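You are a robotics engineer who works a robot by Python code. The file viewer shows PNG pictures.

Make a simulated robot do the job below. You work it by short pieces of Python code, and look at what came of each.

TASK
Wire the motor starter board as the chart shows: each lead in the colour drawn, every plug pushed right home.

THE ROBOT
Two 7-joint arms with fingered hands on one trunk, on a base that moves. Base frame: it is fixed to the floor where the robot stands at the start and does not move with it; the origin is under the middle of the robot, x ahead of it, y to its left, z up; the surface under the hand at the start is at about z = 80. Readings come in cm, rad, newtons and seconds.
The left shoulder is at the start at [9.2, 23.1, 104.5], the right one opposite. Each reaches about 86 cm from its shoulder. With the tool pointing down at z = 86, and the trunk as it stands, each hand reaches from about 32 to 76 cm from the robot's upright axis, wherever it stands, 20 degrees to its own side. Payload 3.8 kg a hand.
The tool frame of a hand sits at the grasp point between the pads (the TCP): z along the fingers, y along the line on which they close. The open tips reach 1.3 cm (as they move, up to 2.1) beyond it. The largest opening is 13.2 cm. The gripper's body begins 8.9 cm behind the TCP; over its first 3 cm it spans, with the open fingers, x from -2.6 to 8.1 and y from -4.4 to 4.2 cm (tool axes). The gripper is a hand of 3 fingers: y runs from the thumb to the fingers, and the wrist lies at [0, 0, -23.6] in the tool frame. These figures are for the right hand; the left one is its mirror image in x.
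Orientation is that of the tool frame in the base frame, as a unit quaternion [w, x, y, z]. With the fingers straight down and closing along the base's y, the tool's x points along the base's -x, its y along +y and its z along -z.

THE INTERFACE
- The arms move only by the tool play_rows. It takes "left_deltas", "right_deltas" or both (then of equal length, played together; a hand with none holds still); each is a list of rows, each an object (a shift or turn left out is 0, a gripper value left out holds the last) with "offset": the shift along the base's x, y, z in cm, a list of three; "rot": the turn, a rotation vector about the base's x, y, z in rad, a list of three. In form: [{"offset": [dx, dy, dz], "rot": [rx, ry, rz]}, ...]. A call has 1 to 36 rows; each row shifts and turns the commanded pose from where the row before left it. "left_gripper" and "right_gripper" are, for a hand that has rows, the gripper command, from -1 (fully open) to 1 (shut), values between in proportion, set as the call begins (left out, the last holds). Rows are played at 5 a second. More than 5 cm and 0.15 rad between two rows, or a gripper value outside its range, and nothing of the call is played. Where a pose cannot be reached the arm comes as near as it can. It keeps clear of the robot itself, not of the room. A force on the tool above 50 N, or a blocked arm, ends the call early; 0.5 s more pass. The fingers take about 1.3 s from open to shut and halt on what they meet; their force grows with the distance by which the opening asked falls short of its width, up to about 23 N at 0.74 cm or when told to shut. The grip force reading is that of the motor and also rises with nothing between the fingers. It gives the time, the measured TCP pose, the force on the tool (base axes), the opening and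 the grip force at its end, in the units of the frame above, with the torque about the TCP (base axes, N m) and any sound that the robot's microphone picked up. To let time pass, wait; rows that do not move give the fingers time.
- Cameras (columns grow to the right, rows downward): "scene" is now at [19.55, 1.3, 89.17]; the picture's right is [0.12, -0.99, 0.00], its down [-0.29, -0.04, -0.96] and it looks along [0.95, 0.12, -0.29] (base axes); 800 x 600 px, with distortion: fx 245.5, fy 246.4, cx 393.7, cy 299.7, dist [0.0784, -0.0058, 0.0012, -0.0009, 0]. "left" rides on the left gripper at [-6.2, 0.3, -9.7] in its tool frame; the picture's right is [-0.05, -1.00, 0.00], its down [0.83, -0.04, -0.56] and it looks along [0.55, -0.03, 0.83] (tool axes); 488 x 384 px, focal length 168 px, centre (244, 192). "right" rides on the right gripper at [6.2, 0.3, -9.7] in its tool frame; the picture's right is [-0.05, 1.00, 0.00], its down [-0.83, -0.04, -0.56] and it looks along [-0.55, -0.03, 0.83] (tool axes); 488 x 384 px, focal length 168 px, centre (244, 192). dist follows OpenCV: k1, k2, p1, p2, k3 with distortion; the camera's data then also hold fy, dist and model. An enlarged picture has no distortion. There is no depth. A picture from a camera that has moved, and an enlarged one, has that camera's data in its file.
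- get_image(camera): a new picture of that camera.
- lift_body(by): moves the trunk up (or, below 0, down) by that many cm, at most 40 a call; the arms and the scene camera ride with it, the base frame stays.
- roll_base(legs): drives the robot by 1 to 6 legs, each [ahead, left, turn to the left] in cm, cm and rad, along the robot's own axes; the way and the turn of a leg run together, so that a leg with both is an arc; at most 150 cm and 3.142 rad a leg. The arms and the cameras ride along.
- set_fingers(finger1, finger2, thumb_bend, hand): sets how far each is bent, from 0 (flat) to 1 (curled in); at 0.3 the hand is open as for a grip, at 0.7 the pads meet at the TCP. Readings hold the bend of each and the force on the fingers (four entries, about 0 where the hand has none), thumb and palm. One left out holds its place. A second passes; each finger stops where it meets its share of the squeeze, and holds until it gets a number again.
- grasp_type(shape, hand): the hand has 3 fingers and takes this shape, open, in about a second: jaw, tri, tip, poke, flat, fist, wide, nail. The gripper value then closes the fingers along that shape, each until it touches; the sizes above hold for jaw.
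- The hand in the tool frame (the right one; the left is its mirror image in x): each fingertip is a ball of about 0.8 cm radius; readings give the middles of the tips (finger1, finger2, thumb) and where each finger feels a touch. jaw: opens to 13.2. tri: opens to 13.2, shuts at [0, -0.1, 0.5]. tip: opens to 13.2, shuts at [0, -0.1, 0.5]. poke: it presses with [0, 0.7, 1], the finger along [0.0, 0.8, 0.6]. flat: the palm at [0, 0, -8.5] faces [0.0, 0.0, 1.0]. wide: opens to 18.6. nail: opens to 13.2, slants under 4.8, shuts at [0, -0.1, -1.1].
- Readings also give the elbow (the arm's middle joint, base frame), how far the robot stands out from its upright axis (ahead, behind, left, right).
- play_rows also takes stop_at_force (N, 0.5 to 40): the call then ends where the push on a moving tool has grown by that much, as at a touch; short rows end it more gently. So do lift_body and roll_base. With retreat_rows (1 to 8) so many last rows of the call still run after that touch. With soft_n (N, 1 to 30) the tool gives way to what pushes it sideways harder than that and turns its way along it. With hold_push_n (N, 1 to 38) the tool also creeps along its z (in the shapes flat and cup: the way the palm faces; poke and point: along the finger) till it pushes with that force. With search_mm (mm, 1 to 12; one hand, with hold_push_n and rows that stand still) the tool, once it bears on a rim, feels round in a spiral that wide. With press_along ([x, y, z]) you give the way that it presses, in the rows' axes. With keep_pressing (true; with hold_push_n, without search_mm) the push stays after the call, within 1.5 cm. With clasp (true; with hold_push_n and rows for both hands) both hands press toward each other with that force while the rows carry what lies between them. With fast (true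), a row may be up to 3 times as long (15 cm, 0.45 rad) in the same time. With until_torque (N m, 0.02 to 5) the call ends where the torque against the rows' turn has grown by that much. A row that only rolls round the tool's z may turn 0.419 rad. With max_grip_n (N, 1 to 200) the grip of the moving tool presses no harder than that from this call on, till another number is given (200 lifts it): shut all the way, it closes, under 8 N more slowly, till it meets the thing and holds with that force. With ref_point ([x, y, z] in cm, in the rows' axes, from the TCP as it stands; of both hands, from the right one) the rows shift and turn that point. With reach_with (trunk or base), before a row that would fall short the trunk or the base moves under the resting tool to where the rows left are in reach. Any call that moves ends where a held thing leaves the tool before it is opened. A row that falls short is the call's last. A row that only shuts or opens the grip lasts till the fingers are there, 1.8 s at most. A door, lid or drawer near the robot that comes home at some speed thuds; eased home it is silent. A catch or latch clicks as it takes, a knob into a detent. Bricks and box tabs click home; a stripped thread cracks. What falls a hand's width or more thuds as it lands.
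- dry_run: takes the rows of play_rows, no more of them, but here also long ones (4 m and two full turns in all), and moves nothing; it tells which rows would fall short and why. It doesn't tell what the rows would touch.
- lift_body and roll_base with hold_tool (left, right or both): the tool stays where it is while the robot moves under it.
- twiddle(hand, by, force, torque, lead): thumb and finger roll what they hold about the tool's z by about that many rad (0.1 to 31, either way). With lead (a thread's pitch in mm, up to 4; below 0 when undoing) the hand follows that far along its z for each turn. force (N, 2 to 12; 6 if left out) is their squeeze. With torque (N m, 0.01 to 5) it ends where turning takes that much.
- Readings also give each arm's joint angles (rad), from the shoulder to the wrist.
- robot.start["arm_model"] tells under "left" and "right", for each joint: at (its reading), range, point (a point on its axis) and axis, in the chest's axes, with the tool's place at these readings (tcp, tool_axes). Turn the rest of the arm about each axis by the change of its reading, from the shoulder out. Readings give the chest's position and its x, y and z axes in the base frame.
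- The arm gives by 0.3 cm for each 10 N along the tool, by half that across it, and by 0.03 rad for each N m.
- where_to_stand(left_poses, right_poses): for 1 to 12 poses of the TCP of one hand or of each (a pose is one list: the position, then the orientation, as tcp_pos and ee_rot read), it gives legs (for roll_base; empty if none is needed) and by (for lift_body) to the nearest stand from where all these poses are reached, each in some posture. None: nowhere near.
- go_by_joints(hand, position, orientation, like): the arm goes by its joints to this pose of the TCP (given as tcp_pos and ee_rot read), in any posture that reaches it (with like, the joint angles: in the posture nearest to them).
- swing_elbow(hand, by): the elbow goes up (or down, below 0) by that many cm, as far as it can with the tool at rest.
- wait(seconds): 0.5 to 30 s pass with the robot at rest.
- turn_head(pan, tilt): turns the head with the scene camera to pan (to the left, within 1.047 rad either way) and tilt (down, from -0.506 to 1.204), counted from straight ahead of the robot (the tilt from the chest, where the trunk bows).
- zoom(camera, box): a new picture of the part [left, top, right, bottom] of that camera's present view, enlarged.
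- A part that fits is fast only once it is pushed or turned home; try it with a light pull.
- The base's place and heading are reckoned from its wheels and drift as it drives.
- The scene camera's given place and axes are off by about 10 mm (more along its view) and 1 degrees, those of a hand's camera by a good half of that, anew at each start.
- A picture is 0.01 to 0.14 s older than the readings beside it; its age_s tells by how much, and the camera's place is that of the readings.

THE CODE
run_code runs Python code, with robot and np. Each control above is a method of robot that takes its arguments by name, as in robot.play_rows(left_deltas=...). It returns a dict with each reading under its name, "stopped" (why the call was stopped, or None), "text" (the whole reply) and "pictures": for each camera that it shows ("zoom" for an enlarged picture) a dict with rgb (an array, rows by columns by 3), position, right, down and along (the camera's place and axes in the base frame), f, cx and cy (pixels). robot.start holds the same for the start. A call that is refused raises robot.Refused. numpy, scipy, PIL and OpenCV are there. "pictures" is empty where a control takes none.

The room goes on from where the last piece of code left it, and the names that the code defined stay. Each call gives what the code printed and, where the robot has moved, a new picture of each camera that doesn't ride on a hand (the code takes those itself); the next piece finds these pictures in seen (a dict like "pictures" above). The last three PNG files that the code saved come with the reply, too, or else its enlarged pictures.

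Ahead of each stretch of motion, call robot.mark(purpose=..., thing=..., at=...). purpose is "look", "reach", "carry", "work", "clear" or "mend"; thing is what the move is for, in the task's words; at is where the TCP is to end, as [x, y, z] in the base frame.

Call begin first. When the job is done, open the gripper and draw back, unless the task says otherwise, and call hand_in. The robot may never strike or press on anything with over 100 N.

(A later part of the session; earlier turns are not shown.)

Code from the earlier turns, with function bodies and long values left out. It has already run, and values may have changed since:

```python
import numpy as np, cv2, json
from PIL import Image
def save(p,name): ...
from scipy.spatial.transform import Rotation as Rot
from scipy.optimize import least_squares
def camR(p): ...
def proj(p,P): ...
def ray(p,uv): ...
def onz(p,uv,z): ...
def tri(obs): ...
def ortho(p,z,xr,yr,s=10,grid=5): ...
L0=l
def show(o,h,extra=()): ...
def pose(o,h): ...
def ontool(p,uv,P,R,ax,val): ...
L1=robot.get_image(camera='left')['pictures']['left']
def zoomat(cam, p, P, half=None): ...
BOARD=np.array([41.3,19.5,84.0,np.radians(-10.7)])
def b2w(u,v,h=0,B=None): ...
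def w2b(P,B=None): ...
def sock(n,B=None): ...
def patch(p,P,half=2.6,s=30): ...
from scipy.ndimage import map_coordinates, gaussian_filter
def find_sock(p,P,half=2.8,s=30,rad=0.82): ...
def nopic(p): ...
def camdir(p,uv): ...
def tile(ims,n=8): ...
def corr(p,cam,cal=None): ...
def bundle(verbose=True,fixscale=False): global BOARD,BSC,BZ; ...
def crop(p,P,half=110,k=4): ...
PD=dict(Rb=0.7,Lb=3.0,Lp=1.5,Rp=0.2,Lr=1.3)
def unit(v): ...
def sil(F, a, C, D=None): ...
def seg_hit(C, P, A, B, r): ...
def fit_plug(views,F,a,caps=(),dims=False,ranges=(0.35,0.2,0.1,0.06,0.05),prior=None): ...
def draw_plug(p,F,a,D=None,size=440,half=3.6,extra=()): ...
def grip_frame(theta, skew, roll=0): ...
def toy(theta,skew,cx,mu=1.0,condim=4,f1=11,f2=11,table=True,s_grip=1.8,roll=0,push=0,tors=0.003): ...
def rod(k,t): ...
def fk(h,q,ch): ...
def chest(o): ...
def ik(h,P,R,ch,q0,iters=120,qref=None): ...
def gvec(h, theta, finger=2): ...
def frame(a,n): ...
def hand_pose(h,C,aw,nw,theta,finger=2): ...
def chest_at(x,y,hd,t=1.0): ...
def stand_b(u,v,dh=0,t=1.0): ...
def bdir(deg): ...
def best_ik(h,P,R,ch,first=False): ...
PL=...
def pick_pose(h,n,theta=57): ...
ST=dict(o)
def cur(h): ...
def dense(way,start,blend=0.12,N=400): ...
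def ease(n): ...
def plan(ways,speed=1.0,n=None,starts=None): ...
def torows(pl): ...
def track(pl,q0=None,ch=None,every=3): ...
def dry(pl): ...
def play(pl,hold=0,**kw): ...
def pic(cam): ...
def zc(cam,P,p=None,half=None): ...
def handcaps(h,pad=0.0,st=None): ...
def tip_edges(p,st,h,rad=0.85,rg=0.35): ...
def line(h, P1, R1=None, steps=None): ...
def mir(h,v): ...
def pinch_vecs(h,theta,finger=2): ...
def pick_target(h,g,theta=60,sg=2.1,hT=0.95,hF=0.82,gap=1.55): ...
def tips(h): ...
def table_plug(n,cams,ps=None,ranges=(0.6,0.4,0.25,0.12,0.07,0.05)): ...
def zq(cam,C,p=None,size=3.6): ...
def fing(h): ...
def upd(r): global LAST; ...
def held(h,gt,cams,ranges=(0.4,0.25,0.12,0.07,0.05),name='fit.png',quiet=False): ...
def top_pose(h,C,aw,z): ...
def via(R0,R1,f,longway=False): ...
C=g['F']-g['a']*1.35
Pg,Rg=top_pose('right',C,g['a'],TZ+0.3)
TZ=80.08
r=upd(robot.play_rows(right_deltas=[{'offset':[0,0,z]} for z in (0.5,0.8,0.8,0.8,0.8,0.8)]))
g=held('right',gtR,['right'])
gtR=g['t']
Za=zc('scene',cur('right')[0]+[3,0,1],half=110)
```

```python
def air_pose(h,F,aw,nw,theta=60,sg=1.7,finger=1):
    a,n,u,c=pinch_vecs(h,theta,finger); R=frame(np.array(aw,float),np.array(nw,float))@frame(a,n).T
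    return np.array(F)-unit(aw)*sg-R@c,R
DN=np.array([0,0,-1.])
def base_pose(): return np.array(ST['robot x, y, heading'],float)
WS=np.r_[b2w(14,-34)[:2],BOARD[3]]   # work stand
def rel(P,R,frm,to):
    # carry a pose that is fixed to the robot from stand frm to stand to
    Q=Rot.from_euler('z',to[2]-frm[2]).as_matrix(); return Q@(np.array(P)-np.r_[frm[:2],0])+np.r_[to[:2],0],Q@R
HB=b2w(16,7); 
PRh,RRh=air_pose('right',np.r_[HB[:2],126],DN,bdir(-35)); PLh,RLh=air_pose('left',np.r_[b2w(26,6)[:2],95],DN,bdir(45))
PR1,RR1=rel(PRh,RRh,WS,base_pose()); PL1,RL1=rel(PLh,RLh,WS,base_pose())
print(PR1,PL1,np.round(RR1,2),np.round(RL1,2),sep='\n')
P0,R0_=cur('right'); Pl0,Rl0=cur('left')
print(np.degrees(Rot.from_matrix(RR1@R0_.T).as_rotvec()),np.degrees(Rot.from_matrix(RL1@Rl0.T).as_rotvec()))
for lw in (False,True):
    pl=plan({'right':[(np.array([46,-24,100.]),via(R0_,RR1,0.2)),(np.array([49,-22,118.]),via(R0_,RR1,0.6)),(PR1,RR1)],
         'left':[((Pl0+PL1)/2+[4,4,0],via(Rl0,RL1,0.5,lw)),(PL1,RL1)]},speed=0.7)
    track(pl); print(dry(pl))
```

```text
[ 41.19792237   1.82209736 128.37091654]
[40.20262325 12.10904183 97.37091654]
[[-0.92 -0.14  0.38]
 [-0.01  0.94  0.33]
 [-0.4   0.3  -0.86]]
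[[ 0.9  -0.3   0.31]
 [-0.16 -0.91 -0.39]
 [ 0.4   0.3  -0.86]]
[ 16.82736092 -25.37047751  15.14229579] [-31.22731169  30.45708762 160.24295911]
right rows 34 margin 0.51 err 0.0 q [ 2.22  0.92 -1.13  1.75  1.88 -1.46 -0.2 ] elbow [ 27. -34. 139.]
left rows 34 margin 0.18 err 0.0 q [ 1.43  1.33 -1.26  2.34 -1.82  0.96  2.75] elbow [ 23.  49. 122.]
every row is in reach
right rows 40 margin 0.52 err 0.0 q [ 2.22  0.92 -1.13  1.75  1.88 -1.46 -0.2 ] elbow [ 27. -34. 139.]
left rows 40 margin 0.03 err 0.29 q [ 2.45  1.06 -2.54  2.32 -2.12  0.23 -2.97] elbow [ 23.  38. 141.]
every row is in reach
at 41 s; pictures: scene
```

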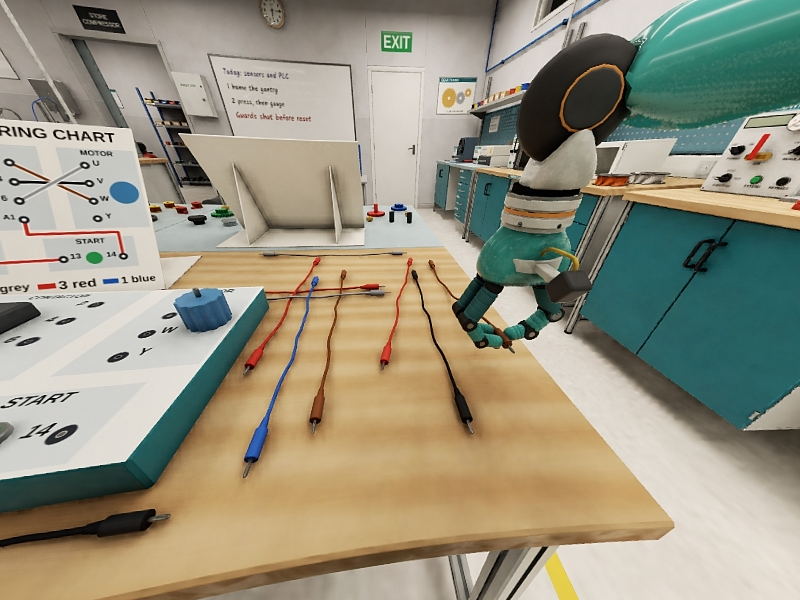

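```python
qL=np.array([1.43,1.33,-1.26,2.34,-1.82,0.96,2.75]); qR=np.array([1.25,1.18,-1.24,2.01,1.43,-1.4,-0.3])
for (ub,vb) in ((14,-34),):
    ch=stand_b(ub,vb); print('stand',ub,vb)
    for h,ns,q0 in (('left',['L1','L3','0V','24V','2','6','A1','12'],qL),('right',['1','5','A2','11','U','W','14','13'],qR)):
        for n in ns:
            s=''
            for psi in ((-30,0,20,40,60,90) if h=='left' else (30,0,-20,-40,-60,-90)):
                P,R=air_pose(h,sock(n)+[0,0,1.5],DN,bdir(psi)); q,e,m,pts=ik(h,P,R,ch,q0,80)
                s+=' %4.2f(%4.1f)'%(m,q[6]) if e<0.3 else '     --    '
            print(h,'%4s'%n,s)
```

```text
stand 14 -34
left   L1      --     0.26( 2.7) 0.50( 2.5) 0.91( 1.8) 1.05( 1.3) 0.68( 0.6)
left   L3      --     0.28( 2.7) 0.34( 2.7) 0.58( 2.0) 0.75( 1.4) 0.84( 0.8)
left   0V      --     0.11( 2.7) 0.17( 2.8) 0.29( 2.2) 0.44( 1.5) 0.67( 0.8)
left  24V      --         --     0.07( 2.6) 0.15( 2.3) 0.30( 1.5) 0.51( 0.8)
left    2      --         --     0.21( 2.8) 0.42( 2.6) 0.94( 2.1) 0.90( 1.2)
left    6      --         --     0.15( 2.9) 0.33( 2.7) 0.66( 2.3) 0.94( 1.5)
left   A1      --         --     0.11( 2.9) 0.33( 2.7) 0.53( 2.4) 0.76( 1.6)
left   12      --         --     0.04( 2.9) 0.07( 2.7) 0.15( 2.5) 0.35( 1.8)
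right    1  0.34( 0.8) 0.57( 0.4) 0.67( 0.1) 0.72(-0.4) 0.72(-1.0) 0.57(-1.9)
right    5  0.43( 1.1) 0.62( 0.7) 0.72( 0.3) 0.79(-0.1) 0.82(-0.7) 0.76(-1.5)
right   A2  0.43( 1.3) 0.60( 0.9) 0.70( 0.5) 0.75( 0.0) 0.81(-0.5) 0.82(-1.4)
right   11  0.28( 1.5) 0.45( 1.1) 0.57( 0.8) 0.60( 0.3) 0.62(-0.2) 0.77(-1.0)
right    U  0.57( 0.9) 0.70( 0.3) 0.72(-0.2) 0.81(-0.7) 0.97(-1.3) 0.70(-2.0)
right    W  0.50( 1.2) 0.39( 0.5) 0.40( 0.1) 0.48(-0.5) 0.61(-1.0) 0.83(-1.8)
right   14  0.05( 1.6)     --         --     0.03(-0.5) 0.12(-0.8) 0.34(-1.6)
right   13  0.29( 1.7) 0.12( 1.1) 0.07( 0.6) 0.09( 0.1) 0.17(-0.4) 0.37(-1.3)
at 41 s; pictures: none, as the robot has not moved
```

```python
HB=b2w(14,8)
PRh,RRh=air_pose('right',np.r_[HB[:2],126],DN,bdir(-45)); PLh,RLh=air_pose('left',np.r_[b2w(27,6)[:2],94],DN,bdir(58))
PR1,RR1=rel(PRh,RRh,WS,base_pose()); PL1,RL1=rel(PLh,RLh,WS,base_pose())
pl=plan({'right':[(np.array([46,-24,100.]),via(R0_,RR1,0.2)),(np.array([49,-22,118.]),via(R0_,RR1,0.6)),(PR1,RR1)],
         'left':[((Pl0+PL1)/2+[4,4,0],via(Rl0,RL1,0.5)),(PL1,RL1)]},n=36)
track(pl); print(dry(pl))
robot.mark(purpose='carry',thing='brown lead',at=[float(x) for x in PR1])
r=play(pl,left_gripper=0.4); fing('right'); fing('left')
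r=upd(robot.turn_head(pan=0.0,tilt=0.15))
save(pic('right'),'r.png'); save(pic('left'),'l.png')
```

```text
right rows 36 margin 0.51 err 0.0 q [ 2.14  0.97 -1.08  1.72  1.94 -1.45 -0.46] elbow [ 28. -36. 137.]
left rows 36 margin 0.26 err 0.0 q [ 1.5   1.37 -1.39  2.25 -1.61  0.82  2.32] elbow [ 22.  50. 123.]
every row is in reach
STOPPED stopped in row 36 (right hand): the held thing left the tool; the commanded pose is now the measured one
right at [ 42.09  -0.62 128.07] off [-0.14 -0.52 -0.3 ] ang 0.41 F [0.3, 0.1, -0.1] q [ 1.99  0.9  -0.87  1.72  1.82 -1.59 -0.41]
left at [40.31 13.35 96.71] off [0.1  0.34 0.34] ang 2.09 F [-0.2, 0.8, -0.2] q [ 2.13  1.3  -2.17  2.22 -1.4   0.44  2.19]
['heard: thud', 'stopped in row 36 (right hand): the held thing left the tool; the commanded pose is now the measured one']
right tips [[1.21, 0.34, -1.02], [-1.12, 0.53, -1.09], [0.1, -0.75, -1.18]] bend [0.76, 0.76, 0.87] forces [0.1, 0.1, 0.0, 0.0, 0.0, 0.0] touch None F [0.3, 0.1, -0.1] grip 4.7
left tips [[-1.22, 2.83, 0.53], [1.11, 2.77, 0.5], [0.07, -2.89, 0.4]] bend [0.58, 0.58, 0.58] forces [0.1, 0.0, 0.1, 0.0, 0.0, 0.1] touch None F [-0.2, 0.8, -0.2] grip 0.0
at 51 s; pictures: scene, r.png, l.png
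```

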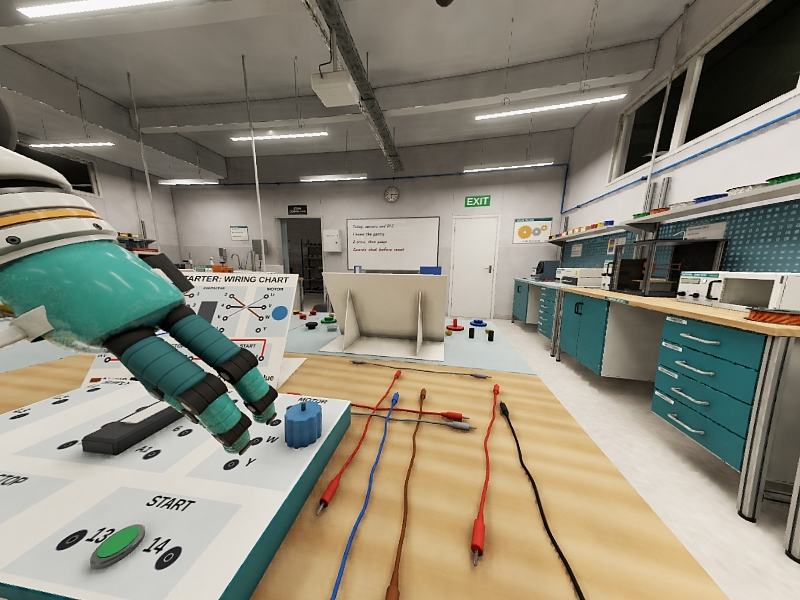

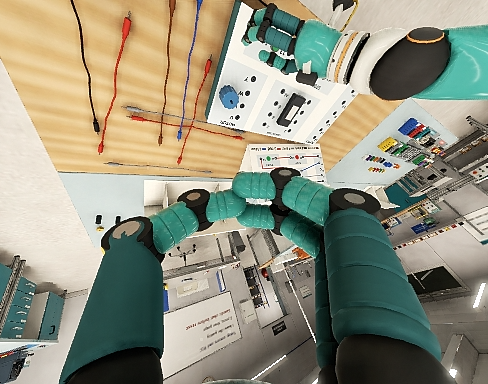

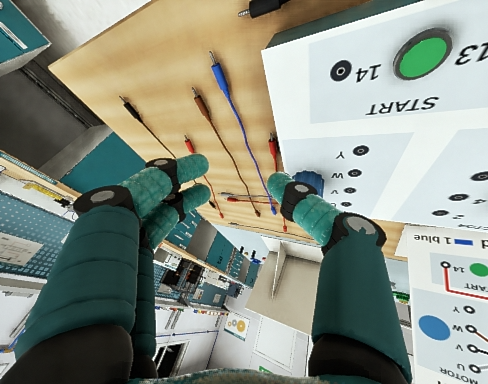

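```python
print(LAST['text'][-600:])
robot.mark(purpose='look',thing='the fallen brown lead',at=[float(x) for x in cur('right')[0]])
r=upd(robot.turn_head(pan=-0.35,tilt=1.15))
save(robot.zoom(camera='right',box=[0,0,260,200])['pictures']['zoom'],'a.png')
save(robot.zoom(camera='left',box=[0,0,260,200])['pictures']['zoom'],'b.png')
```

```text
ht_finger_force: 5.2
right_shape: nail
right_bend: [0.77, 0.77, 0.88]
right_finger forces: [0.1, 0.0, 0.0, 0.1, 0.0, 0.1]
right_fingertips: [[1.16, 0.33, -1.08], [-1.17, 0.29, -1.13], [0.01, -0.61, -1.35]]
right_joint angles: [1.995, 0.904, -0.873, 1.726, 1.82, -1.593, -0.412]
right_elbow: [29.82, -35.05, 133.57]
trunk travel left (down, up): [-47.7, 0.4]
robot x, y, heading: [-0.2, -0.08, 0.002]
stands out: [44.1, 28.0, 53.1, 42.4]
chest position: [-1.26, -0.08, 117.9]
chest axes: [[0.9888, 0.0, -0.1493], [0.0, 1.0, 0.0], [0.1493, 0.0, 0.9888]]
head pan, tilt: [-0.002, 0.15]
heard: thud, thud
at 54 s; pictures: scene, a.png, b.png
```

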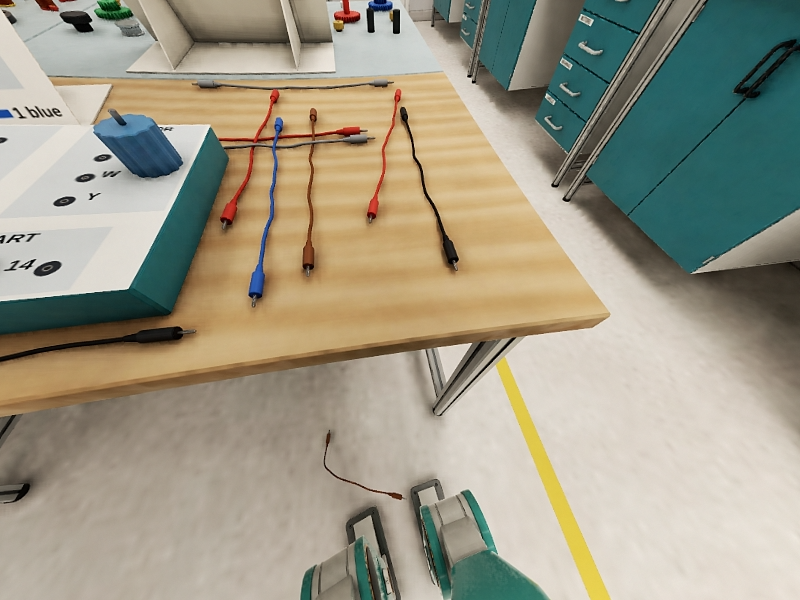

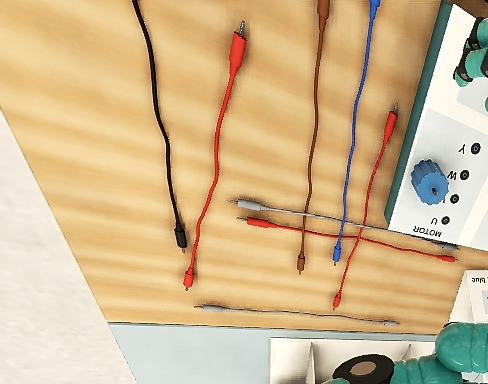

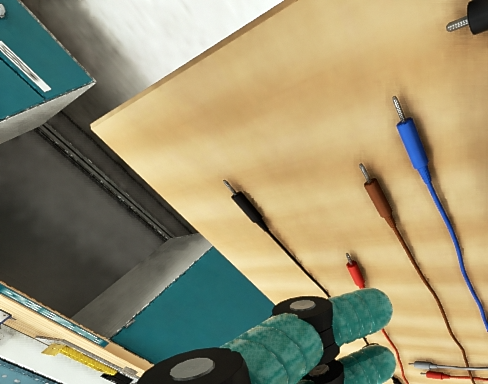

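```python
S=seen['scene']; Zf=corr(robot.zoom(camera='scene',box=[290,410,450,530])['pictures']['zoom'],'scene'); save(Zf,'a.png')
Image.fromarray(ortho(Zf,0.6,(5,55),(-35,15),16)).save('b.png')
for uv in ((328,437),(396,496)): print(onz(corr(S,'scene'),uv,0.6))
for P in ([19,-14,0.2],[40,-3,0.2]):
    w=robot.where_to_stand(right_poses=[P+[0,0,1,0],[P[0],P[1],12,0,0,1,0]]); print(w['text'])
print(ST['right_joint angles'],ST['left_joint angles'])
```

```text
[33.68831498 16.60117952  0.6       ]
[11.02882509 -0.8727847   0.6       ]
legs: [[0.0, 15.0, 0.0]]
by: -40.0
legs: [[7.5, 7.5, 0.0], [0.0, 0.0, 0.524]]
by: -40.0
[1.995, 0.904, -0.873, 1.726, 1.82, -1.593, -0.412] [2.129, 1.3, -2.175, 2.227, -1.405, 0.438, 2.189]
at 57 s; pictures: scene, a.png, b.png
```

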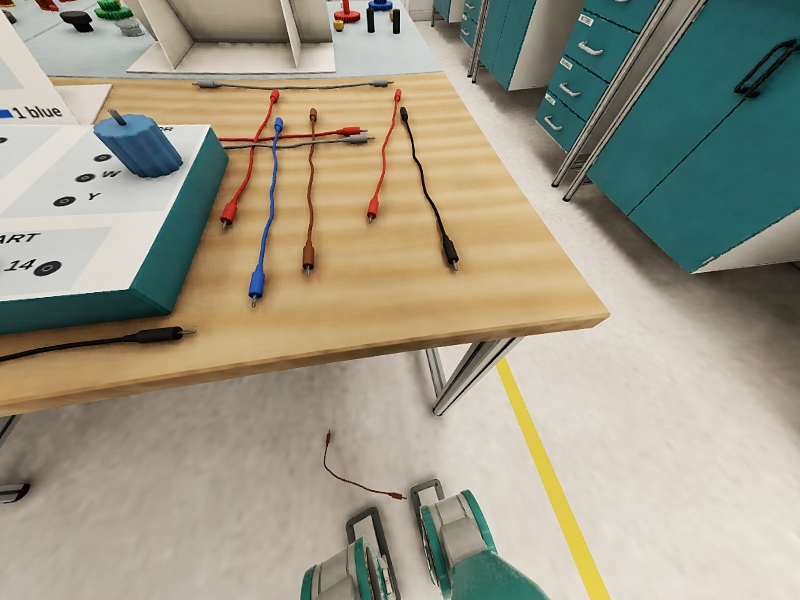

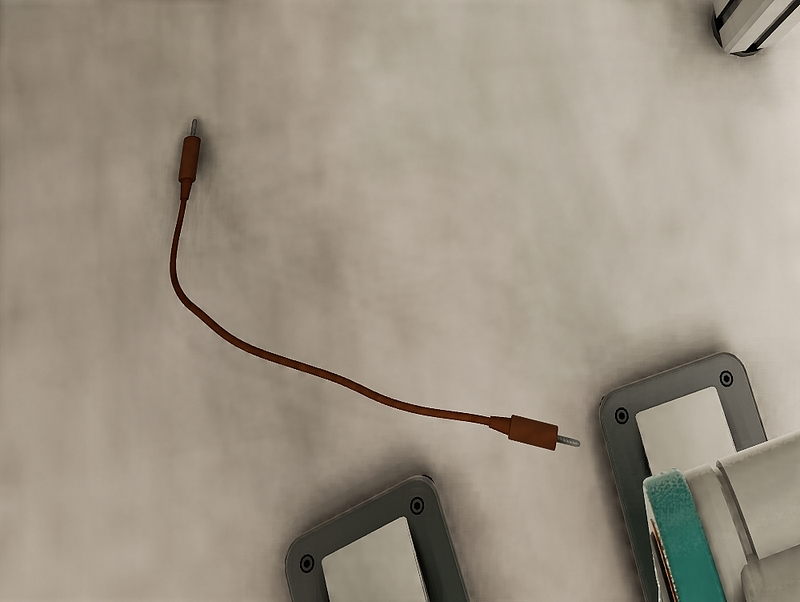

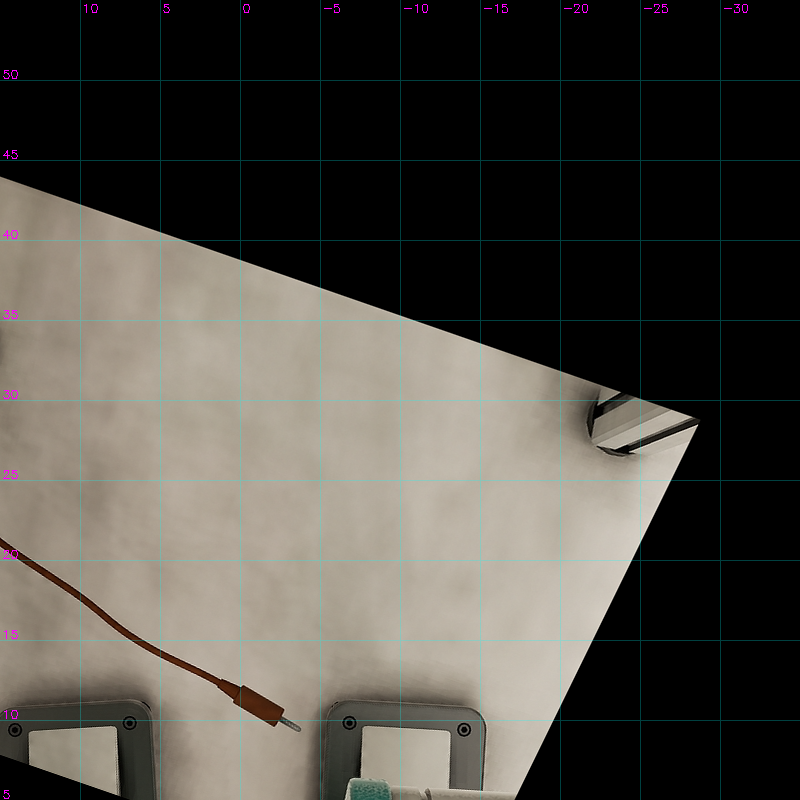

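```python
for uv in ((219,246),(217,320),(0,282),(215,300)): print(uv,onz(corr(L1,'left'),uv,0).round(0))
Image.fromarray(ortho(corr(L1,'left'),0.0,(-250,60),(-150,200),3,grid=25)).save('a.png')
Image.fromarray(ortho(corr(L0,'left'),0.0,(-250,60),(-150,200),3,grid=25)).save('b.png')
```

```text
(219, 246) [-109.   42.    0.]
(217, 320) [-320.   52.    0.]
(0, 282) [-197.  341.    0.]
(215, 300) [-241.   52.    0.]
at 57 s; pictures: a.png, b.png
```

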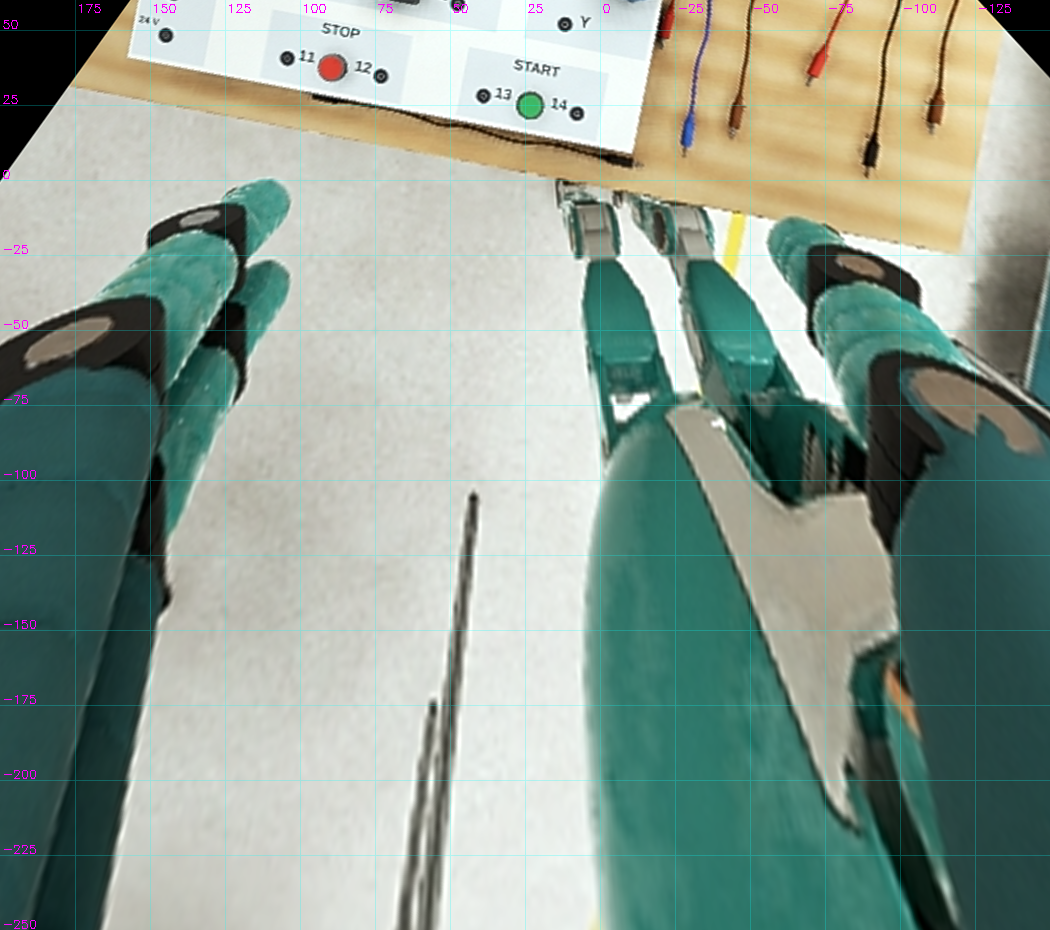

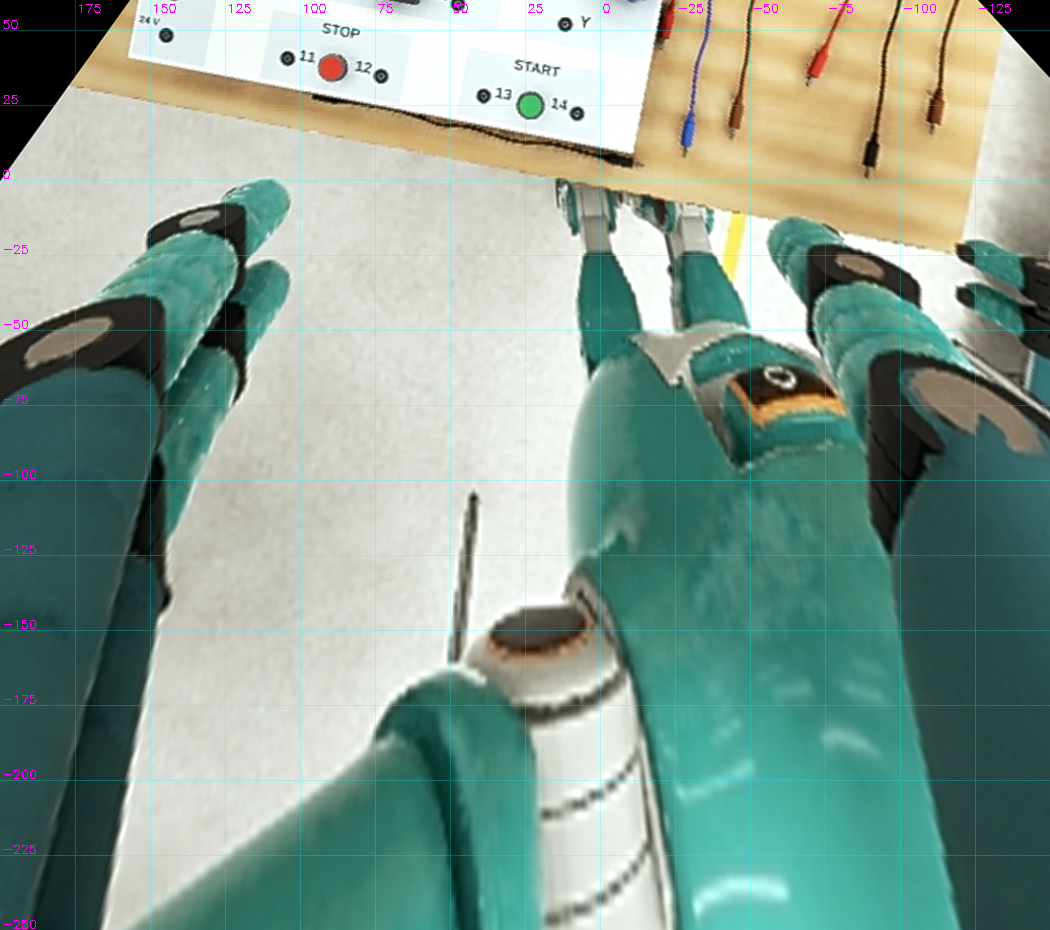

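```python
robot.mark(purpose='mend',thing='the brown lead on the floor',at=[10.9,-1.1,0.0])
r=upd(robot.roll_base(legs=[[-10,0,0],[-20,14,0]])); print(r['stopped'],r['robot x, y, heading'],r['stands out'],r['right_tcp_pos'],r['left_tcp_pos'])
if not r['stopped']:
    r=upd(robot.lift_body(by=-40)); print(r['text'])
```

```text
None [-29.34, 14.07, -0.003] [44.0, 28.0, 53.1, 42.4] [12.54, 13.18, 128.06] [10.89, 27.14, 96.87]
clock: 66.2
left_tcp_pos: [11.01, 27.04, 48.65]
left_ee_rot: [0.231, 0.946, -0.221, 0.054]
left_ft_force: [-0.7, -0.2, -0.5]
left_torque: [0.01, 0.01, 0.0]
left_gripper_width: 3.86
left_finger_force: 0.0
left_shape: jaw
left_bend: [0.58, 0.58, 0.58]
left_finger forces: [0.0, 0.0, 0.1, 0.0, 0.0, 0.1]
left_fingertips: [[-1.22, 2.83, 0.53], [1.11, 2.77, 0.5], [0.07, -2.89, 0.4]]
left_joint angles: [2.042, 1.627, -1.548, 2.494, -1.674, 0.789, 2.435]
left_elbow: [3.26, 65.06, 79.4]
right_tcp_pos: [12.71, 13.5, 88.1]
right_ee_rot: [0.187, -0.118, 0.958, 0.181]
right_ft_force: [0.5, 0.2, -1.4]
right_torque: [-0.03, -0.03, 0.03]
right_gripper_width: 0.01
right_finger_force: 5.3
right_shape: nail
right_bend: [0.77, 0.77, 0.88]
right_finger forces: [0.0, 0.1, 0.0, 0.0, 0.1, 0.0]
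right_fingertips: [[1.16, 0.33, -1.08], [-1.17, 0.29, -1.13], [0.01, -0.61, -1.35]]
right_joint angles: [2.595, 0.817, -0.522, 2.009, 1.831, -1.986, 0.066]
right_elbow: [16.48, -15.67, 88.95]
trunk travel left (down, up): [-7.6, 40.6]
robot x, y, heading: [-29.36, 14.08, -0.003]
stands out: [53.5, 30.2, 58.2, 36.5]
chest position: [-18.23, 13.98, 77.47]
chest axes: [[0.6977, -0.0029, -0.7164], [0.0041, 1.0, 0.0], [0.7164, -0.003, 0.6977]]
head pan, tilt: [-0.005, 1.0]
at 66 s; pictures: scene
```

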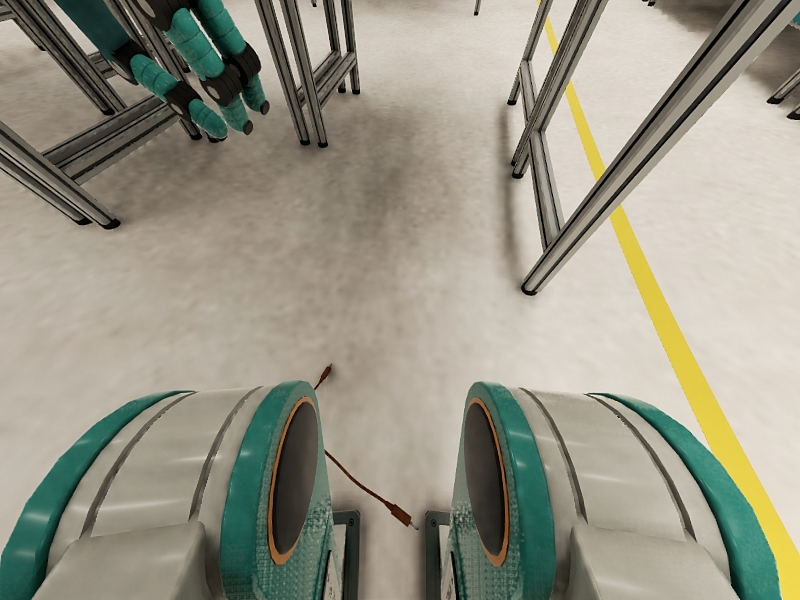

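```python
S=seen['scene']; print(nopic(S)); Sc=corr(S,'scene')
for n,uv in (('far plug',(327,372)),('near plug',(402,516)),('toe r',(440,511)),('toe l',(348,511)),('leg r',(528,293)),('leg l',(110,226))): print(n,onz(Sc,uv,0.6).round(1))
Zf=corr(robot.zoom(camera='scene',box=[280,350,520,560])['pictures']['zoom'],'scene'); save(Zf,'a.png')
save(pic('right'),'r.png'); save(pic('left'),'l.png')
```

```text
{'position': array([-12.55,  13.92,  57.12]), 'right': array([-0.0099, -1.    ,  0.    ]), 'down': array([-0.8416,  0.0083, -0.54  ]), 'along': array([ 0.54  , -0.0053, -0.8417]), 'f': 245.5, 'cx': 393.7, 'cy': 299.7, 'fy': 246.4, 'dist': array([ 0.0784, -0.0058,  0.0012, -0.0009,  0.    ]), 'model': 'radial', 'age_s': 0.037}
far plug [ 5.  29.4  0.6]
near plug [-19.1  12.4   0.6]
toe r [-18.4   5.9   0.6]
toe l [-18.4  21.8   0.6]
leg r [ 27.3 -23.    0.6]
leg l [ 52.1 103.1   0.6]
at 66 s; pictures: a.png, r.png, l.png
```

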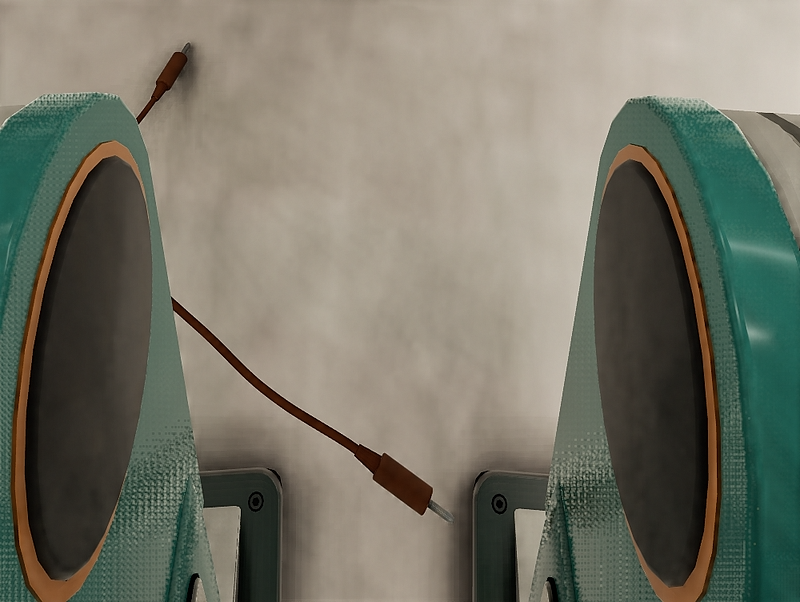

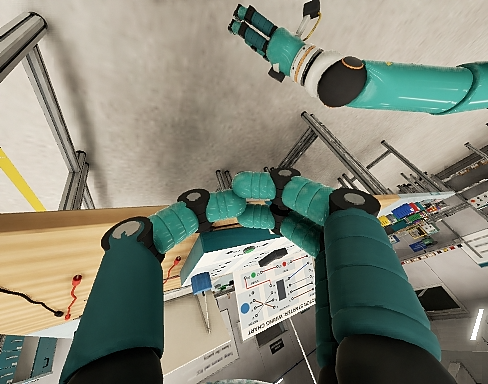

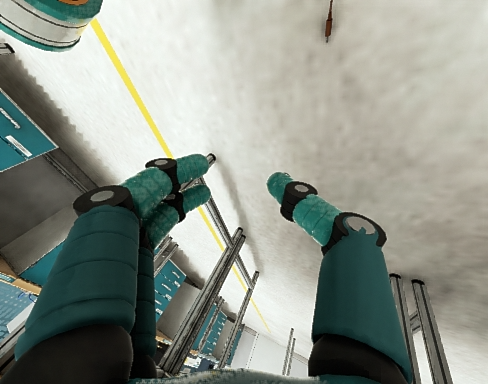

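```python
Ll=corr(pic('left'),'left'); print(tri([(Sc,(327,372)),(Ll,(329.5,26))]))
TZ_T=TZ; TZ=0.0
PL['floor']=((5.0,29.4),(0.86,-0.5))
Zs=zq('scene',[5,29.4,0.6]); Image.fromarray(ortho(Zs,0.6,(-3,13),(21,38),40,grid=2)).save('a.png')
Ph,Rh=top_pose('left',(5,29.4),(-0.86,0.5),7.0)
Pl0,Rl0=cur('left'); print(np.degrees(Rot.from_matrix(Rh@Rl0.T).as_rotvec()))
pl=plan({'left':[(Ph,Rh),(Ph-[0,0,7.3],Rh)]}); track(pl); print(dry(pl))
```

```text
(array([ 4.45970443, 29.41214266,  1.5481552 ]), [0.34, 0.34])
[27.43506859 -0.92412077 -3.80045542]
left rows 15 margin 0.03 err 0.03 q [ 1.07  0.53 -1.28  1.07 -2.62  0.78  2.22] elbow [-4. 47. 46.]
every row is in reach
at 66 s; pictures: scene, a.png
```

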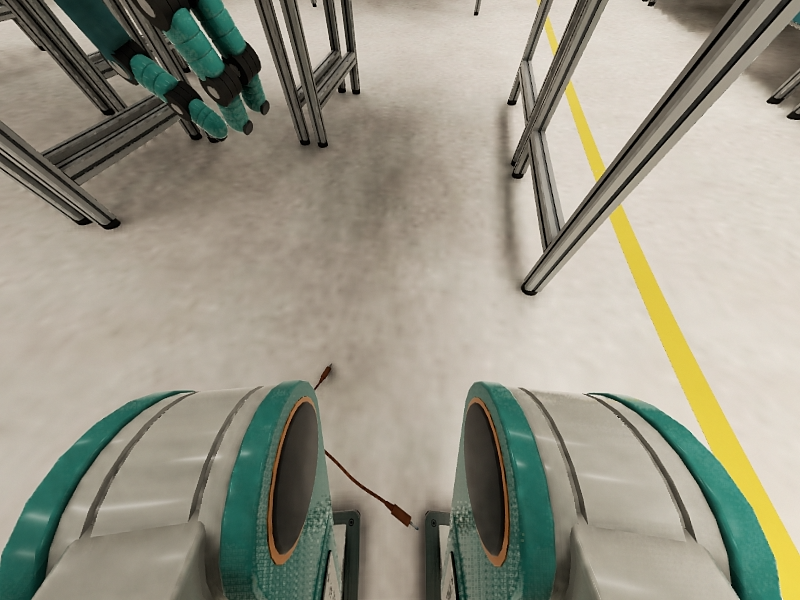

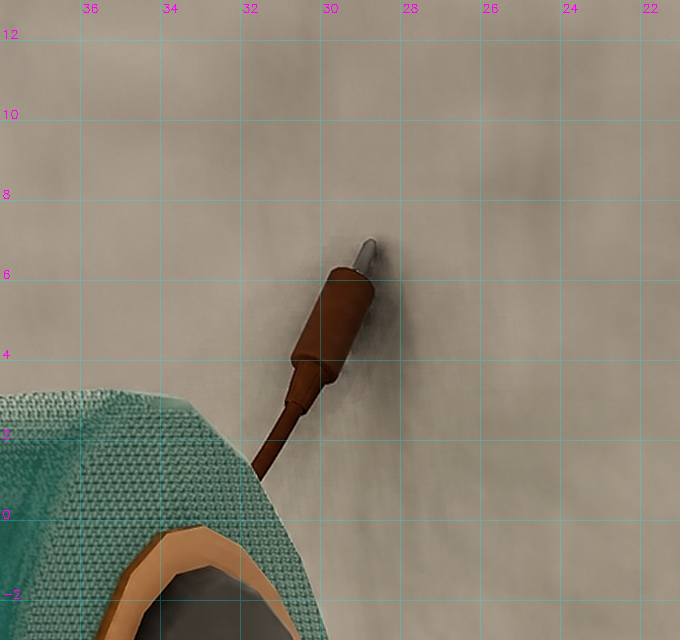

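```python
PL['floor']=((4.9,29.7),(0.9,-0.42))
Ph,Rh=top_pose('left',(4.9,29.7),(-0.9,0.42),8.0)
PRw,RRw=air_pose('right',[10,6,24],DN,np.array([-np.cos(np.radians(65)),-np.sin(np.radians(65)),0]))
P0,R0_=cur('right')
pl=plan({'left':[(Ph,Rh)],'right':[(np.array([14,6,60.]),via(R0_,RRw,0.5)),(PRw,RRw)]}); track(pl); t=dry(pl); print(t)
if 'every row' in t:
    robot.mark(purpose='mend',thing='the brown lead on the floor',at=[4.9,29.7,0.0])
    r=play(pl,left_gripper=0.0,right_gripper=0.0)
    r=upd(robot.grasp_type(shape='nail',hand='left'))
    g=table_plug('floor',['left'],ranges=(0.8,0.6,0.4,0.25,0.12,0.07,0.05))
```

```text
left rows 18 margin 0.03 err 0.03 q [ 0.97  0.7  -1.09  1.53 -2.69  1.08  2.31] elbow [-6. 52. 48.]
right rows 18 margin 0.03 err 13.2 q [ 0.66  0.65 -0.48  2.07  0.64 -1.17 -1.39] elbow [-15. -26.  47.]
right hand would fall short: row 7, 8, 9, 10, 11, 12, 13, 14, 15, 16, 17, 18 (row 7: joint 4 at its end (1 is at the shoulder); short by 2.4 cm and 0.017 rad; another posture of the arm reaches the last pose; with reach_with the robot looks for a place from which the rows are in reach)
at 66 s; pictures: scene
```

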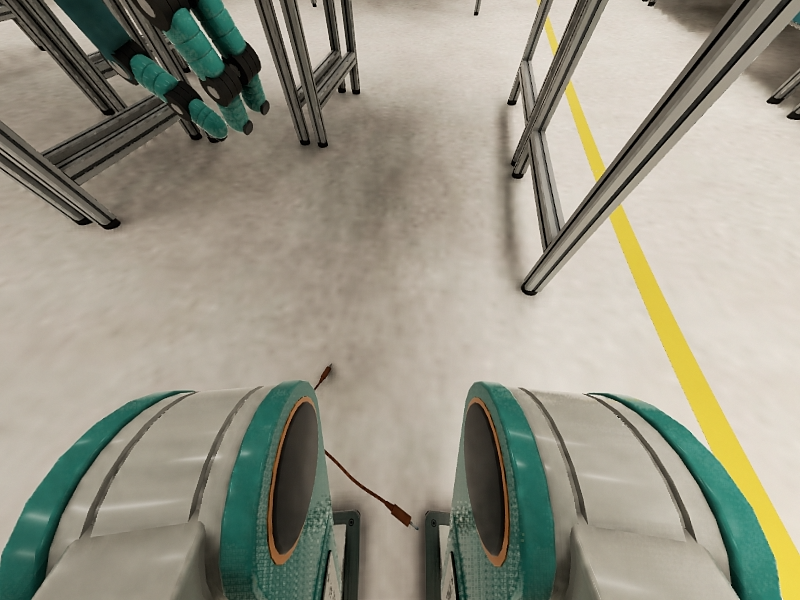

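```python
Rv=top_pose('right',(0,0),(-0.7,-0.7),0)[1]
pl=plan({'left':[(Ph,Rh)],'right':[(np.array([16,15,66.]),Rv),(np.array([16,12,46.]),via(Rv,RRw,0.3)),(PRw,RRw)]}); track(pl); t=dry(pl); print(t)
if 'every row' in t:
    robot.mark(purpose='mend',thing='the brown lead on the floor',at=[4.9,29.7,0.0])
    r=play(pl,left_gripper=0.0,right_gripper=0.0)
    r=upd(robot.grasp_type(shape='nail',hand='left'))
    g=table_plug('floor',['left'],ranges=(0.8,0.6,0.4,0.25,0.12,0.07,0.05))
```

```text
left rows 19 margin 0.03 err 0.03 q [ 0.96  0.7  -1.09  1.53 -2.69  1.08  2.31] elbow [-6. 52. 48.]
right rows 19 margin 0.15 err 0.0 q [ 1.34  1.12 -1.41  2.1   0.5  -0.7  -0.54] elbow [  3. -32.  60.]
every row is in reach
left at [ 4.84 29.88  7.93] off [-0.06  0.18 -0.07] ang 0.62 F [0.3, -1.4, -0.5] q [ 1.31  0.78 -1.62  1.55 -2.55  0.91  2.68]
right at [10.57  5.76 26.34] off [ 0.13 -0.28 -0.03] ang 0.38 F [-0.4, -0.8, -0.1] q [ 1.31  1.12 -1.37  2.11  0.52 -0.72 -0.58]
floor F [ 5.76 28.89  0.49] a [ 0.892 -0.252 -0.375] [57] 0.22
at 71 s; pictures: scene, fit.png
```

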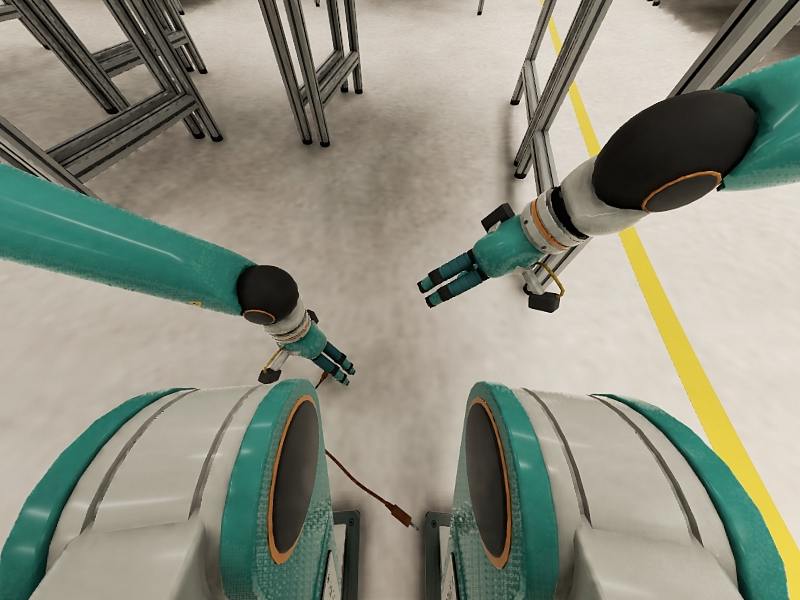

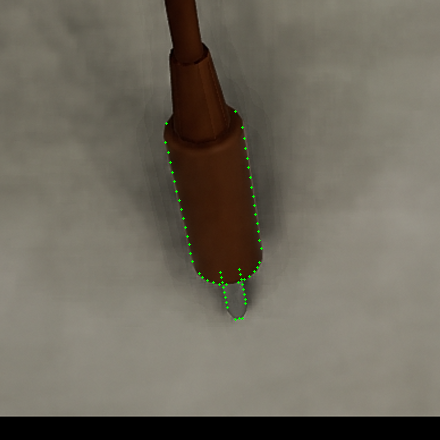

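```python
def handcaps(h,pad=0.0,st=None):
    st=ST if st is None else st
    P,R=pose(st,h); caps=[]; nail=st[h+'_shape']=='nail'
    for t in st[h+'_fingertips']:
        t=np.array(t,float); sg=1 if abs(t[0])>0.6 else -1; y=t[1]*sg; rt=0.77 if sg>0 else 0.88
        if nail and t[2]<-0.5: d=np.array([t[0],sg*(y+2.55),t[2]-0.7]); p=np.array([t[0],sg*(0.6*y+4.6),-4.8])
        else: d=np.array([t[0],sg*(y+1.15),t[2]-2.45]); p=np.array([t[0],sg*(0.6*y+3.0),-5.2])
        b=np.array([t[0],sg*3.0,-10])
        for A,B,r in ((t,d,rt),(d,d,1.15),(d,p,1.05),(p,p,1.45),(p,b,1.3)): caps.append((P+R@A,P+R@B,r+pad))
    return caps
def teal(v): # v in sqrt space
    return (v[1]>v[0]*1.13)&(v[2]>v[0]*1.08)&(v[1]>v[2]*0.93)
def fit_plug(views,F,a,caps=(),dims=False,ranges=(0.35,0.2,0.1,0.06,0.05),prior=None,sd=(0.5,0.25)):
    F=np.array(F,float); a=unit(a); D=dict(PD); F0=F.copy(); a0=a.copy(); ims=[]
    for p in views:
        im=np.sqrt(np.asarray(p['rgb']).astype(np.float32)+4)*16
        ims.append(np.stack([gaussian_filter(im[...,c],0.9) for c in range(3)],0))
    for rg in ranges:
        data=[]
        for p,im in zip(views,ims):
            C=np.array(p['position']); P,N,T=sil(F,a,C,D); ok=T>=0
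            Pn=P+(C-P)/np.linalg.norm(C-P,axis=1)[:,None]*0.9
            for A,B,r in p.get('caps',caps): ok&=~seg_hit(C,Pn,A,B,r)
            pin=(T==1)|(T==4)
            ok&=~(pin&seg_hit(C,P,F-a*(D['Lb']-0.3),F-a*0.55,D['Rb']+0.06))
            uv=proj(p,P); n=proj(p,P+N*0.02)-uv; n/=np.linalg.norm(n,axis=1)[:,None]+1e-9
            sc=p['f']/((F-C)@np.array(p['along'])); tg=np.stack([-n[:,1],n[:,0]],1)
            H,W=im.shape[1:]; ok&=(uv[:,0]>3)&(uv[:,0]<W-3)&(uv[:,1]>3)&(uv[:,1]<H-3)
            tgt=np.zeros_like(uv); wt=np.zeros(len(uv))
            for i in np.where(ok)[0]:
                r_=min(rg,0.17) if T[i]==1 else rg
                if T[i]==1 and rg>0.3: continue
                ts=np.arange(-max(r_*sc,2.0),max(r_*sc,2.0)+0.01,0.25); v=0
                for k in (-1,0,1):
                    q=uv[i]+tg[i]*k*0.04*sc+ts[:,None]*n[i]
                    v=v+np.stack([map_coordinates(im[c],[q[:,1],q[:,0]],order=1,mode='nearest') for c in range(3)],1)/3
                g=np.gradient(v,axis=0)*4; gl=g.mean(1); gm=np.sqrt(((g-gl[:,None])**2).sum(1)*3+gl**2)
                ti=teal(v.T); gm=gm*np.where(np.roll(ti,10)&(np.arange(len(ts))>=10),0.1,1)
                k=(gm*np.exp(-0.5*(ts/ts[-1])**2)).argmax()
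                if gm[k]<2.0 or k==0 or k==len(ts)-1: continue
                sl=slice(max(0,k-5),k+6); w=np.clip(gm[sl]-0.6*gm[k],0,None)
                tgt[i]=uv[i]+n[i]*(ts[sl]*w).sum()/w.sum(); wt[i]=min(1,gm[k]/8)*(0.4 if ti[min(len(ts)-1,k+8)] else 1)
            data.append((p,C,tgt,n,wt,sc))
        b1=unit(np.cross(a,[0.3,0.5,0.81])); b2=np.cross(a,b1); cs=max(0.012,rg*0.2)
        def unpack(x):
            D2=dict(D)
            if dims: D2['Lb']+=x[5];D2['Lp']+=x[6];D2['Rp']+=x[7]; D2['Rb']+=x[8]*(dims==2)
            return F+x[:3],unit(a+b1*x[3]+b2*x[4]),D2
        def res(x):
            F2,a2,D2=unpack(x); out=[]
            for p,C,tgt,n,wt,sc in data:
                P,_,_=sil(F2,a2,C,D2); m=wt>0
                e=(((proj(p,P)-tgt)*n).sum(1))[m]/max(cs*sc,0.6)
                out.append(np.sign(e)*np.sqrt(np.log1p(e*e))*wt[m])
            out.append((F2-a2*1.4-F0+a0*1.4)/sd[0]); out.append((a2-a0)/sd[1])
            if dims: out.append(x[5:]/0.3)
            if prior is not None: out.append(np.atleast_1d(prior(F2,a2)))
            return np.concatenate(out)
        f=least_squares(res,np.zeros(9 if dims else 5),max_nfev=25)
        F,a,D=unpack(f.x)
    n=sum((d[4]>0).sum() for d in data); rms=np.median(np.abs(f.fun[:n])) if n else 9
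    return dict(F=F,a=a,D=D,n=[int((d[4]>0).sum()) for d in data],med=float(rms),data=data,tip=F+a*D['Lp'])
Zl=zq('left',[4.9,29.5,0.8])
for V in ([Zl],[Zs],[Zl,Zs]):
    g=fit_plug(V,[5.8,28.95,0.5],[0.88,-0.3,-0.35],ranges=(0.5,0.3,0.2,0.1,0.06,0.05),sd=(1.0,0.3)); print(g['F'].round(2),g['a'].round(3),g['n'],round(g['med'],2),'centre',(g['F']-1.4*g['a']).round(2))
Image.fromarray(np.hstack([draw_plug(p,g['F'],g['a']) for p in V])).save('fit.png')
save(zq('right',[4.9,29.5,0.8]),'a.png')
```

```text
[ 5.77 28.88  0.46] [ 0.893 -0.252 -0.373] [56] 0.29 centre [ 4.52 29.23  0.99]
[ 6.2  29.41 -0.2 ] [ 0.894 -0.254 -0.37 ] [61] 0.23 centre [ 4.95 29.76  0.32]
[ 5.71 29.01  1.27] [ 0.892 -0.256 -0.372] [40, 61] 0.56 centre [ 4.46 29.37  1.8 ]
at 71 s; pictures: fit.png, a.png
```

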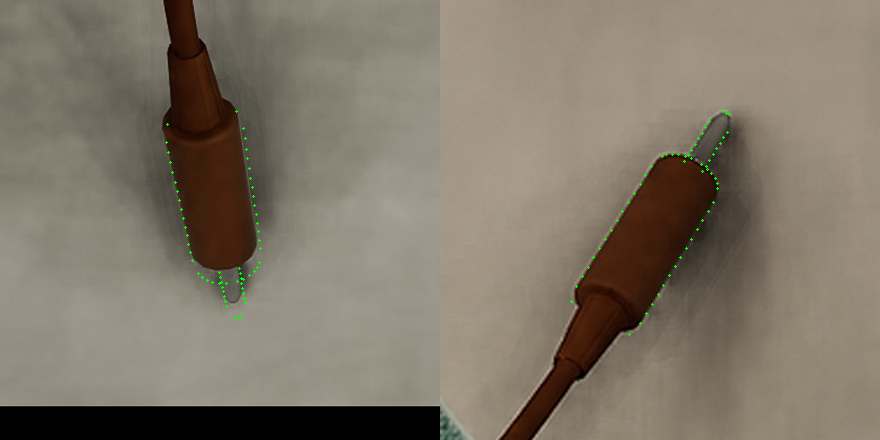

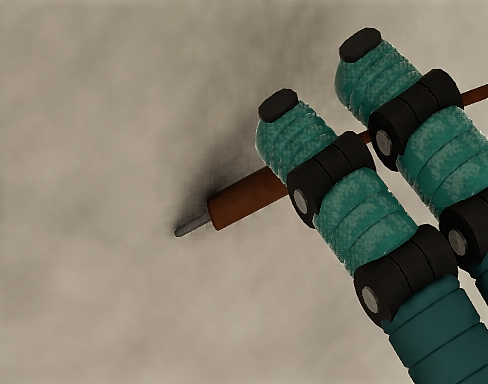

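```python
g=fit_plug([Zl],[5.77,28.88,0.46],[0.893,-0.252,-0.373],ranges=(0.2,0.1,0.06,0.05))
def nail_pose(h,C,aw,pin_to_cam,tilt=None,up=0.0):
    aw=unit(aw); ah=unit([aw[0],aw[1],0]); t=np.arcsin(-aw[2]) if tilt is None else np.radians(tilt)
    ax=ah*np.cos(t)+DN*np.sin(t); zt=DN*np.cos(t)-ah*np.sin(t)
    x=ax*(1 if pin_to_cam else -1)*(1 if h=='right' else -1); R=np.stack([x,np.cross(zt,x),zt],1)
    return np.array(C)+[0,0,up]-R@np.array([0,-0.08,-1.17]),R
C=g['F']-1.39*g['a']; Pg,Rg=nail_pose('left',C,g['a'],False,tilt=12)
pl=plan({'left':[(Pg+[0,0,1.7],Rg)]},n=8)
r=play(pl,left_gripper=0.62); fing('left')
Zl=zq('left',C); g=fit_plug([Zl],g['F'],g['a'],caps=handcaps('left',0.03),ranges=(0.4,0.2,0.1,0.06,0.05)); print(g['F'].round(2),g['a'].round(3),g['n'],round(g['med'],2),'centre',(g['F']-1.39*g['a']).round(2))
Image.fromarray(draw_plug(Zl,g['F'],g['a'],size=600,half=4.5,extra=tips('left'))).save('fit.png')
```

```text
left at [ 4.18 29.09  1.54] off [-0.09 -0.13  0.  ] ang 0.33 F [-0.7, -0.6, -0.2] q [ 1.3   0.53 -1.59  1.04 -2.16  0.84  2.44]
left tips [[-1.18, 2.08, -1.13], [1.21, 2.08, -1.07], [-0.04, -2.62, -1.19]] bend [0.68, 0.68, 0.49] forces [0.0, 0.1, 0.0, 0.0, 0.1, 0.1] touch None F [-0.7, -0.6, -0.2] grip 0.0
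[ 5.89 28.79  0.45] [ 0.889 -0.26  -0.377] [57] 0.44 centre [ 4.65 29.15  0.97]
at 73 s; pictures: scene, fit.png
```

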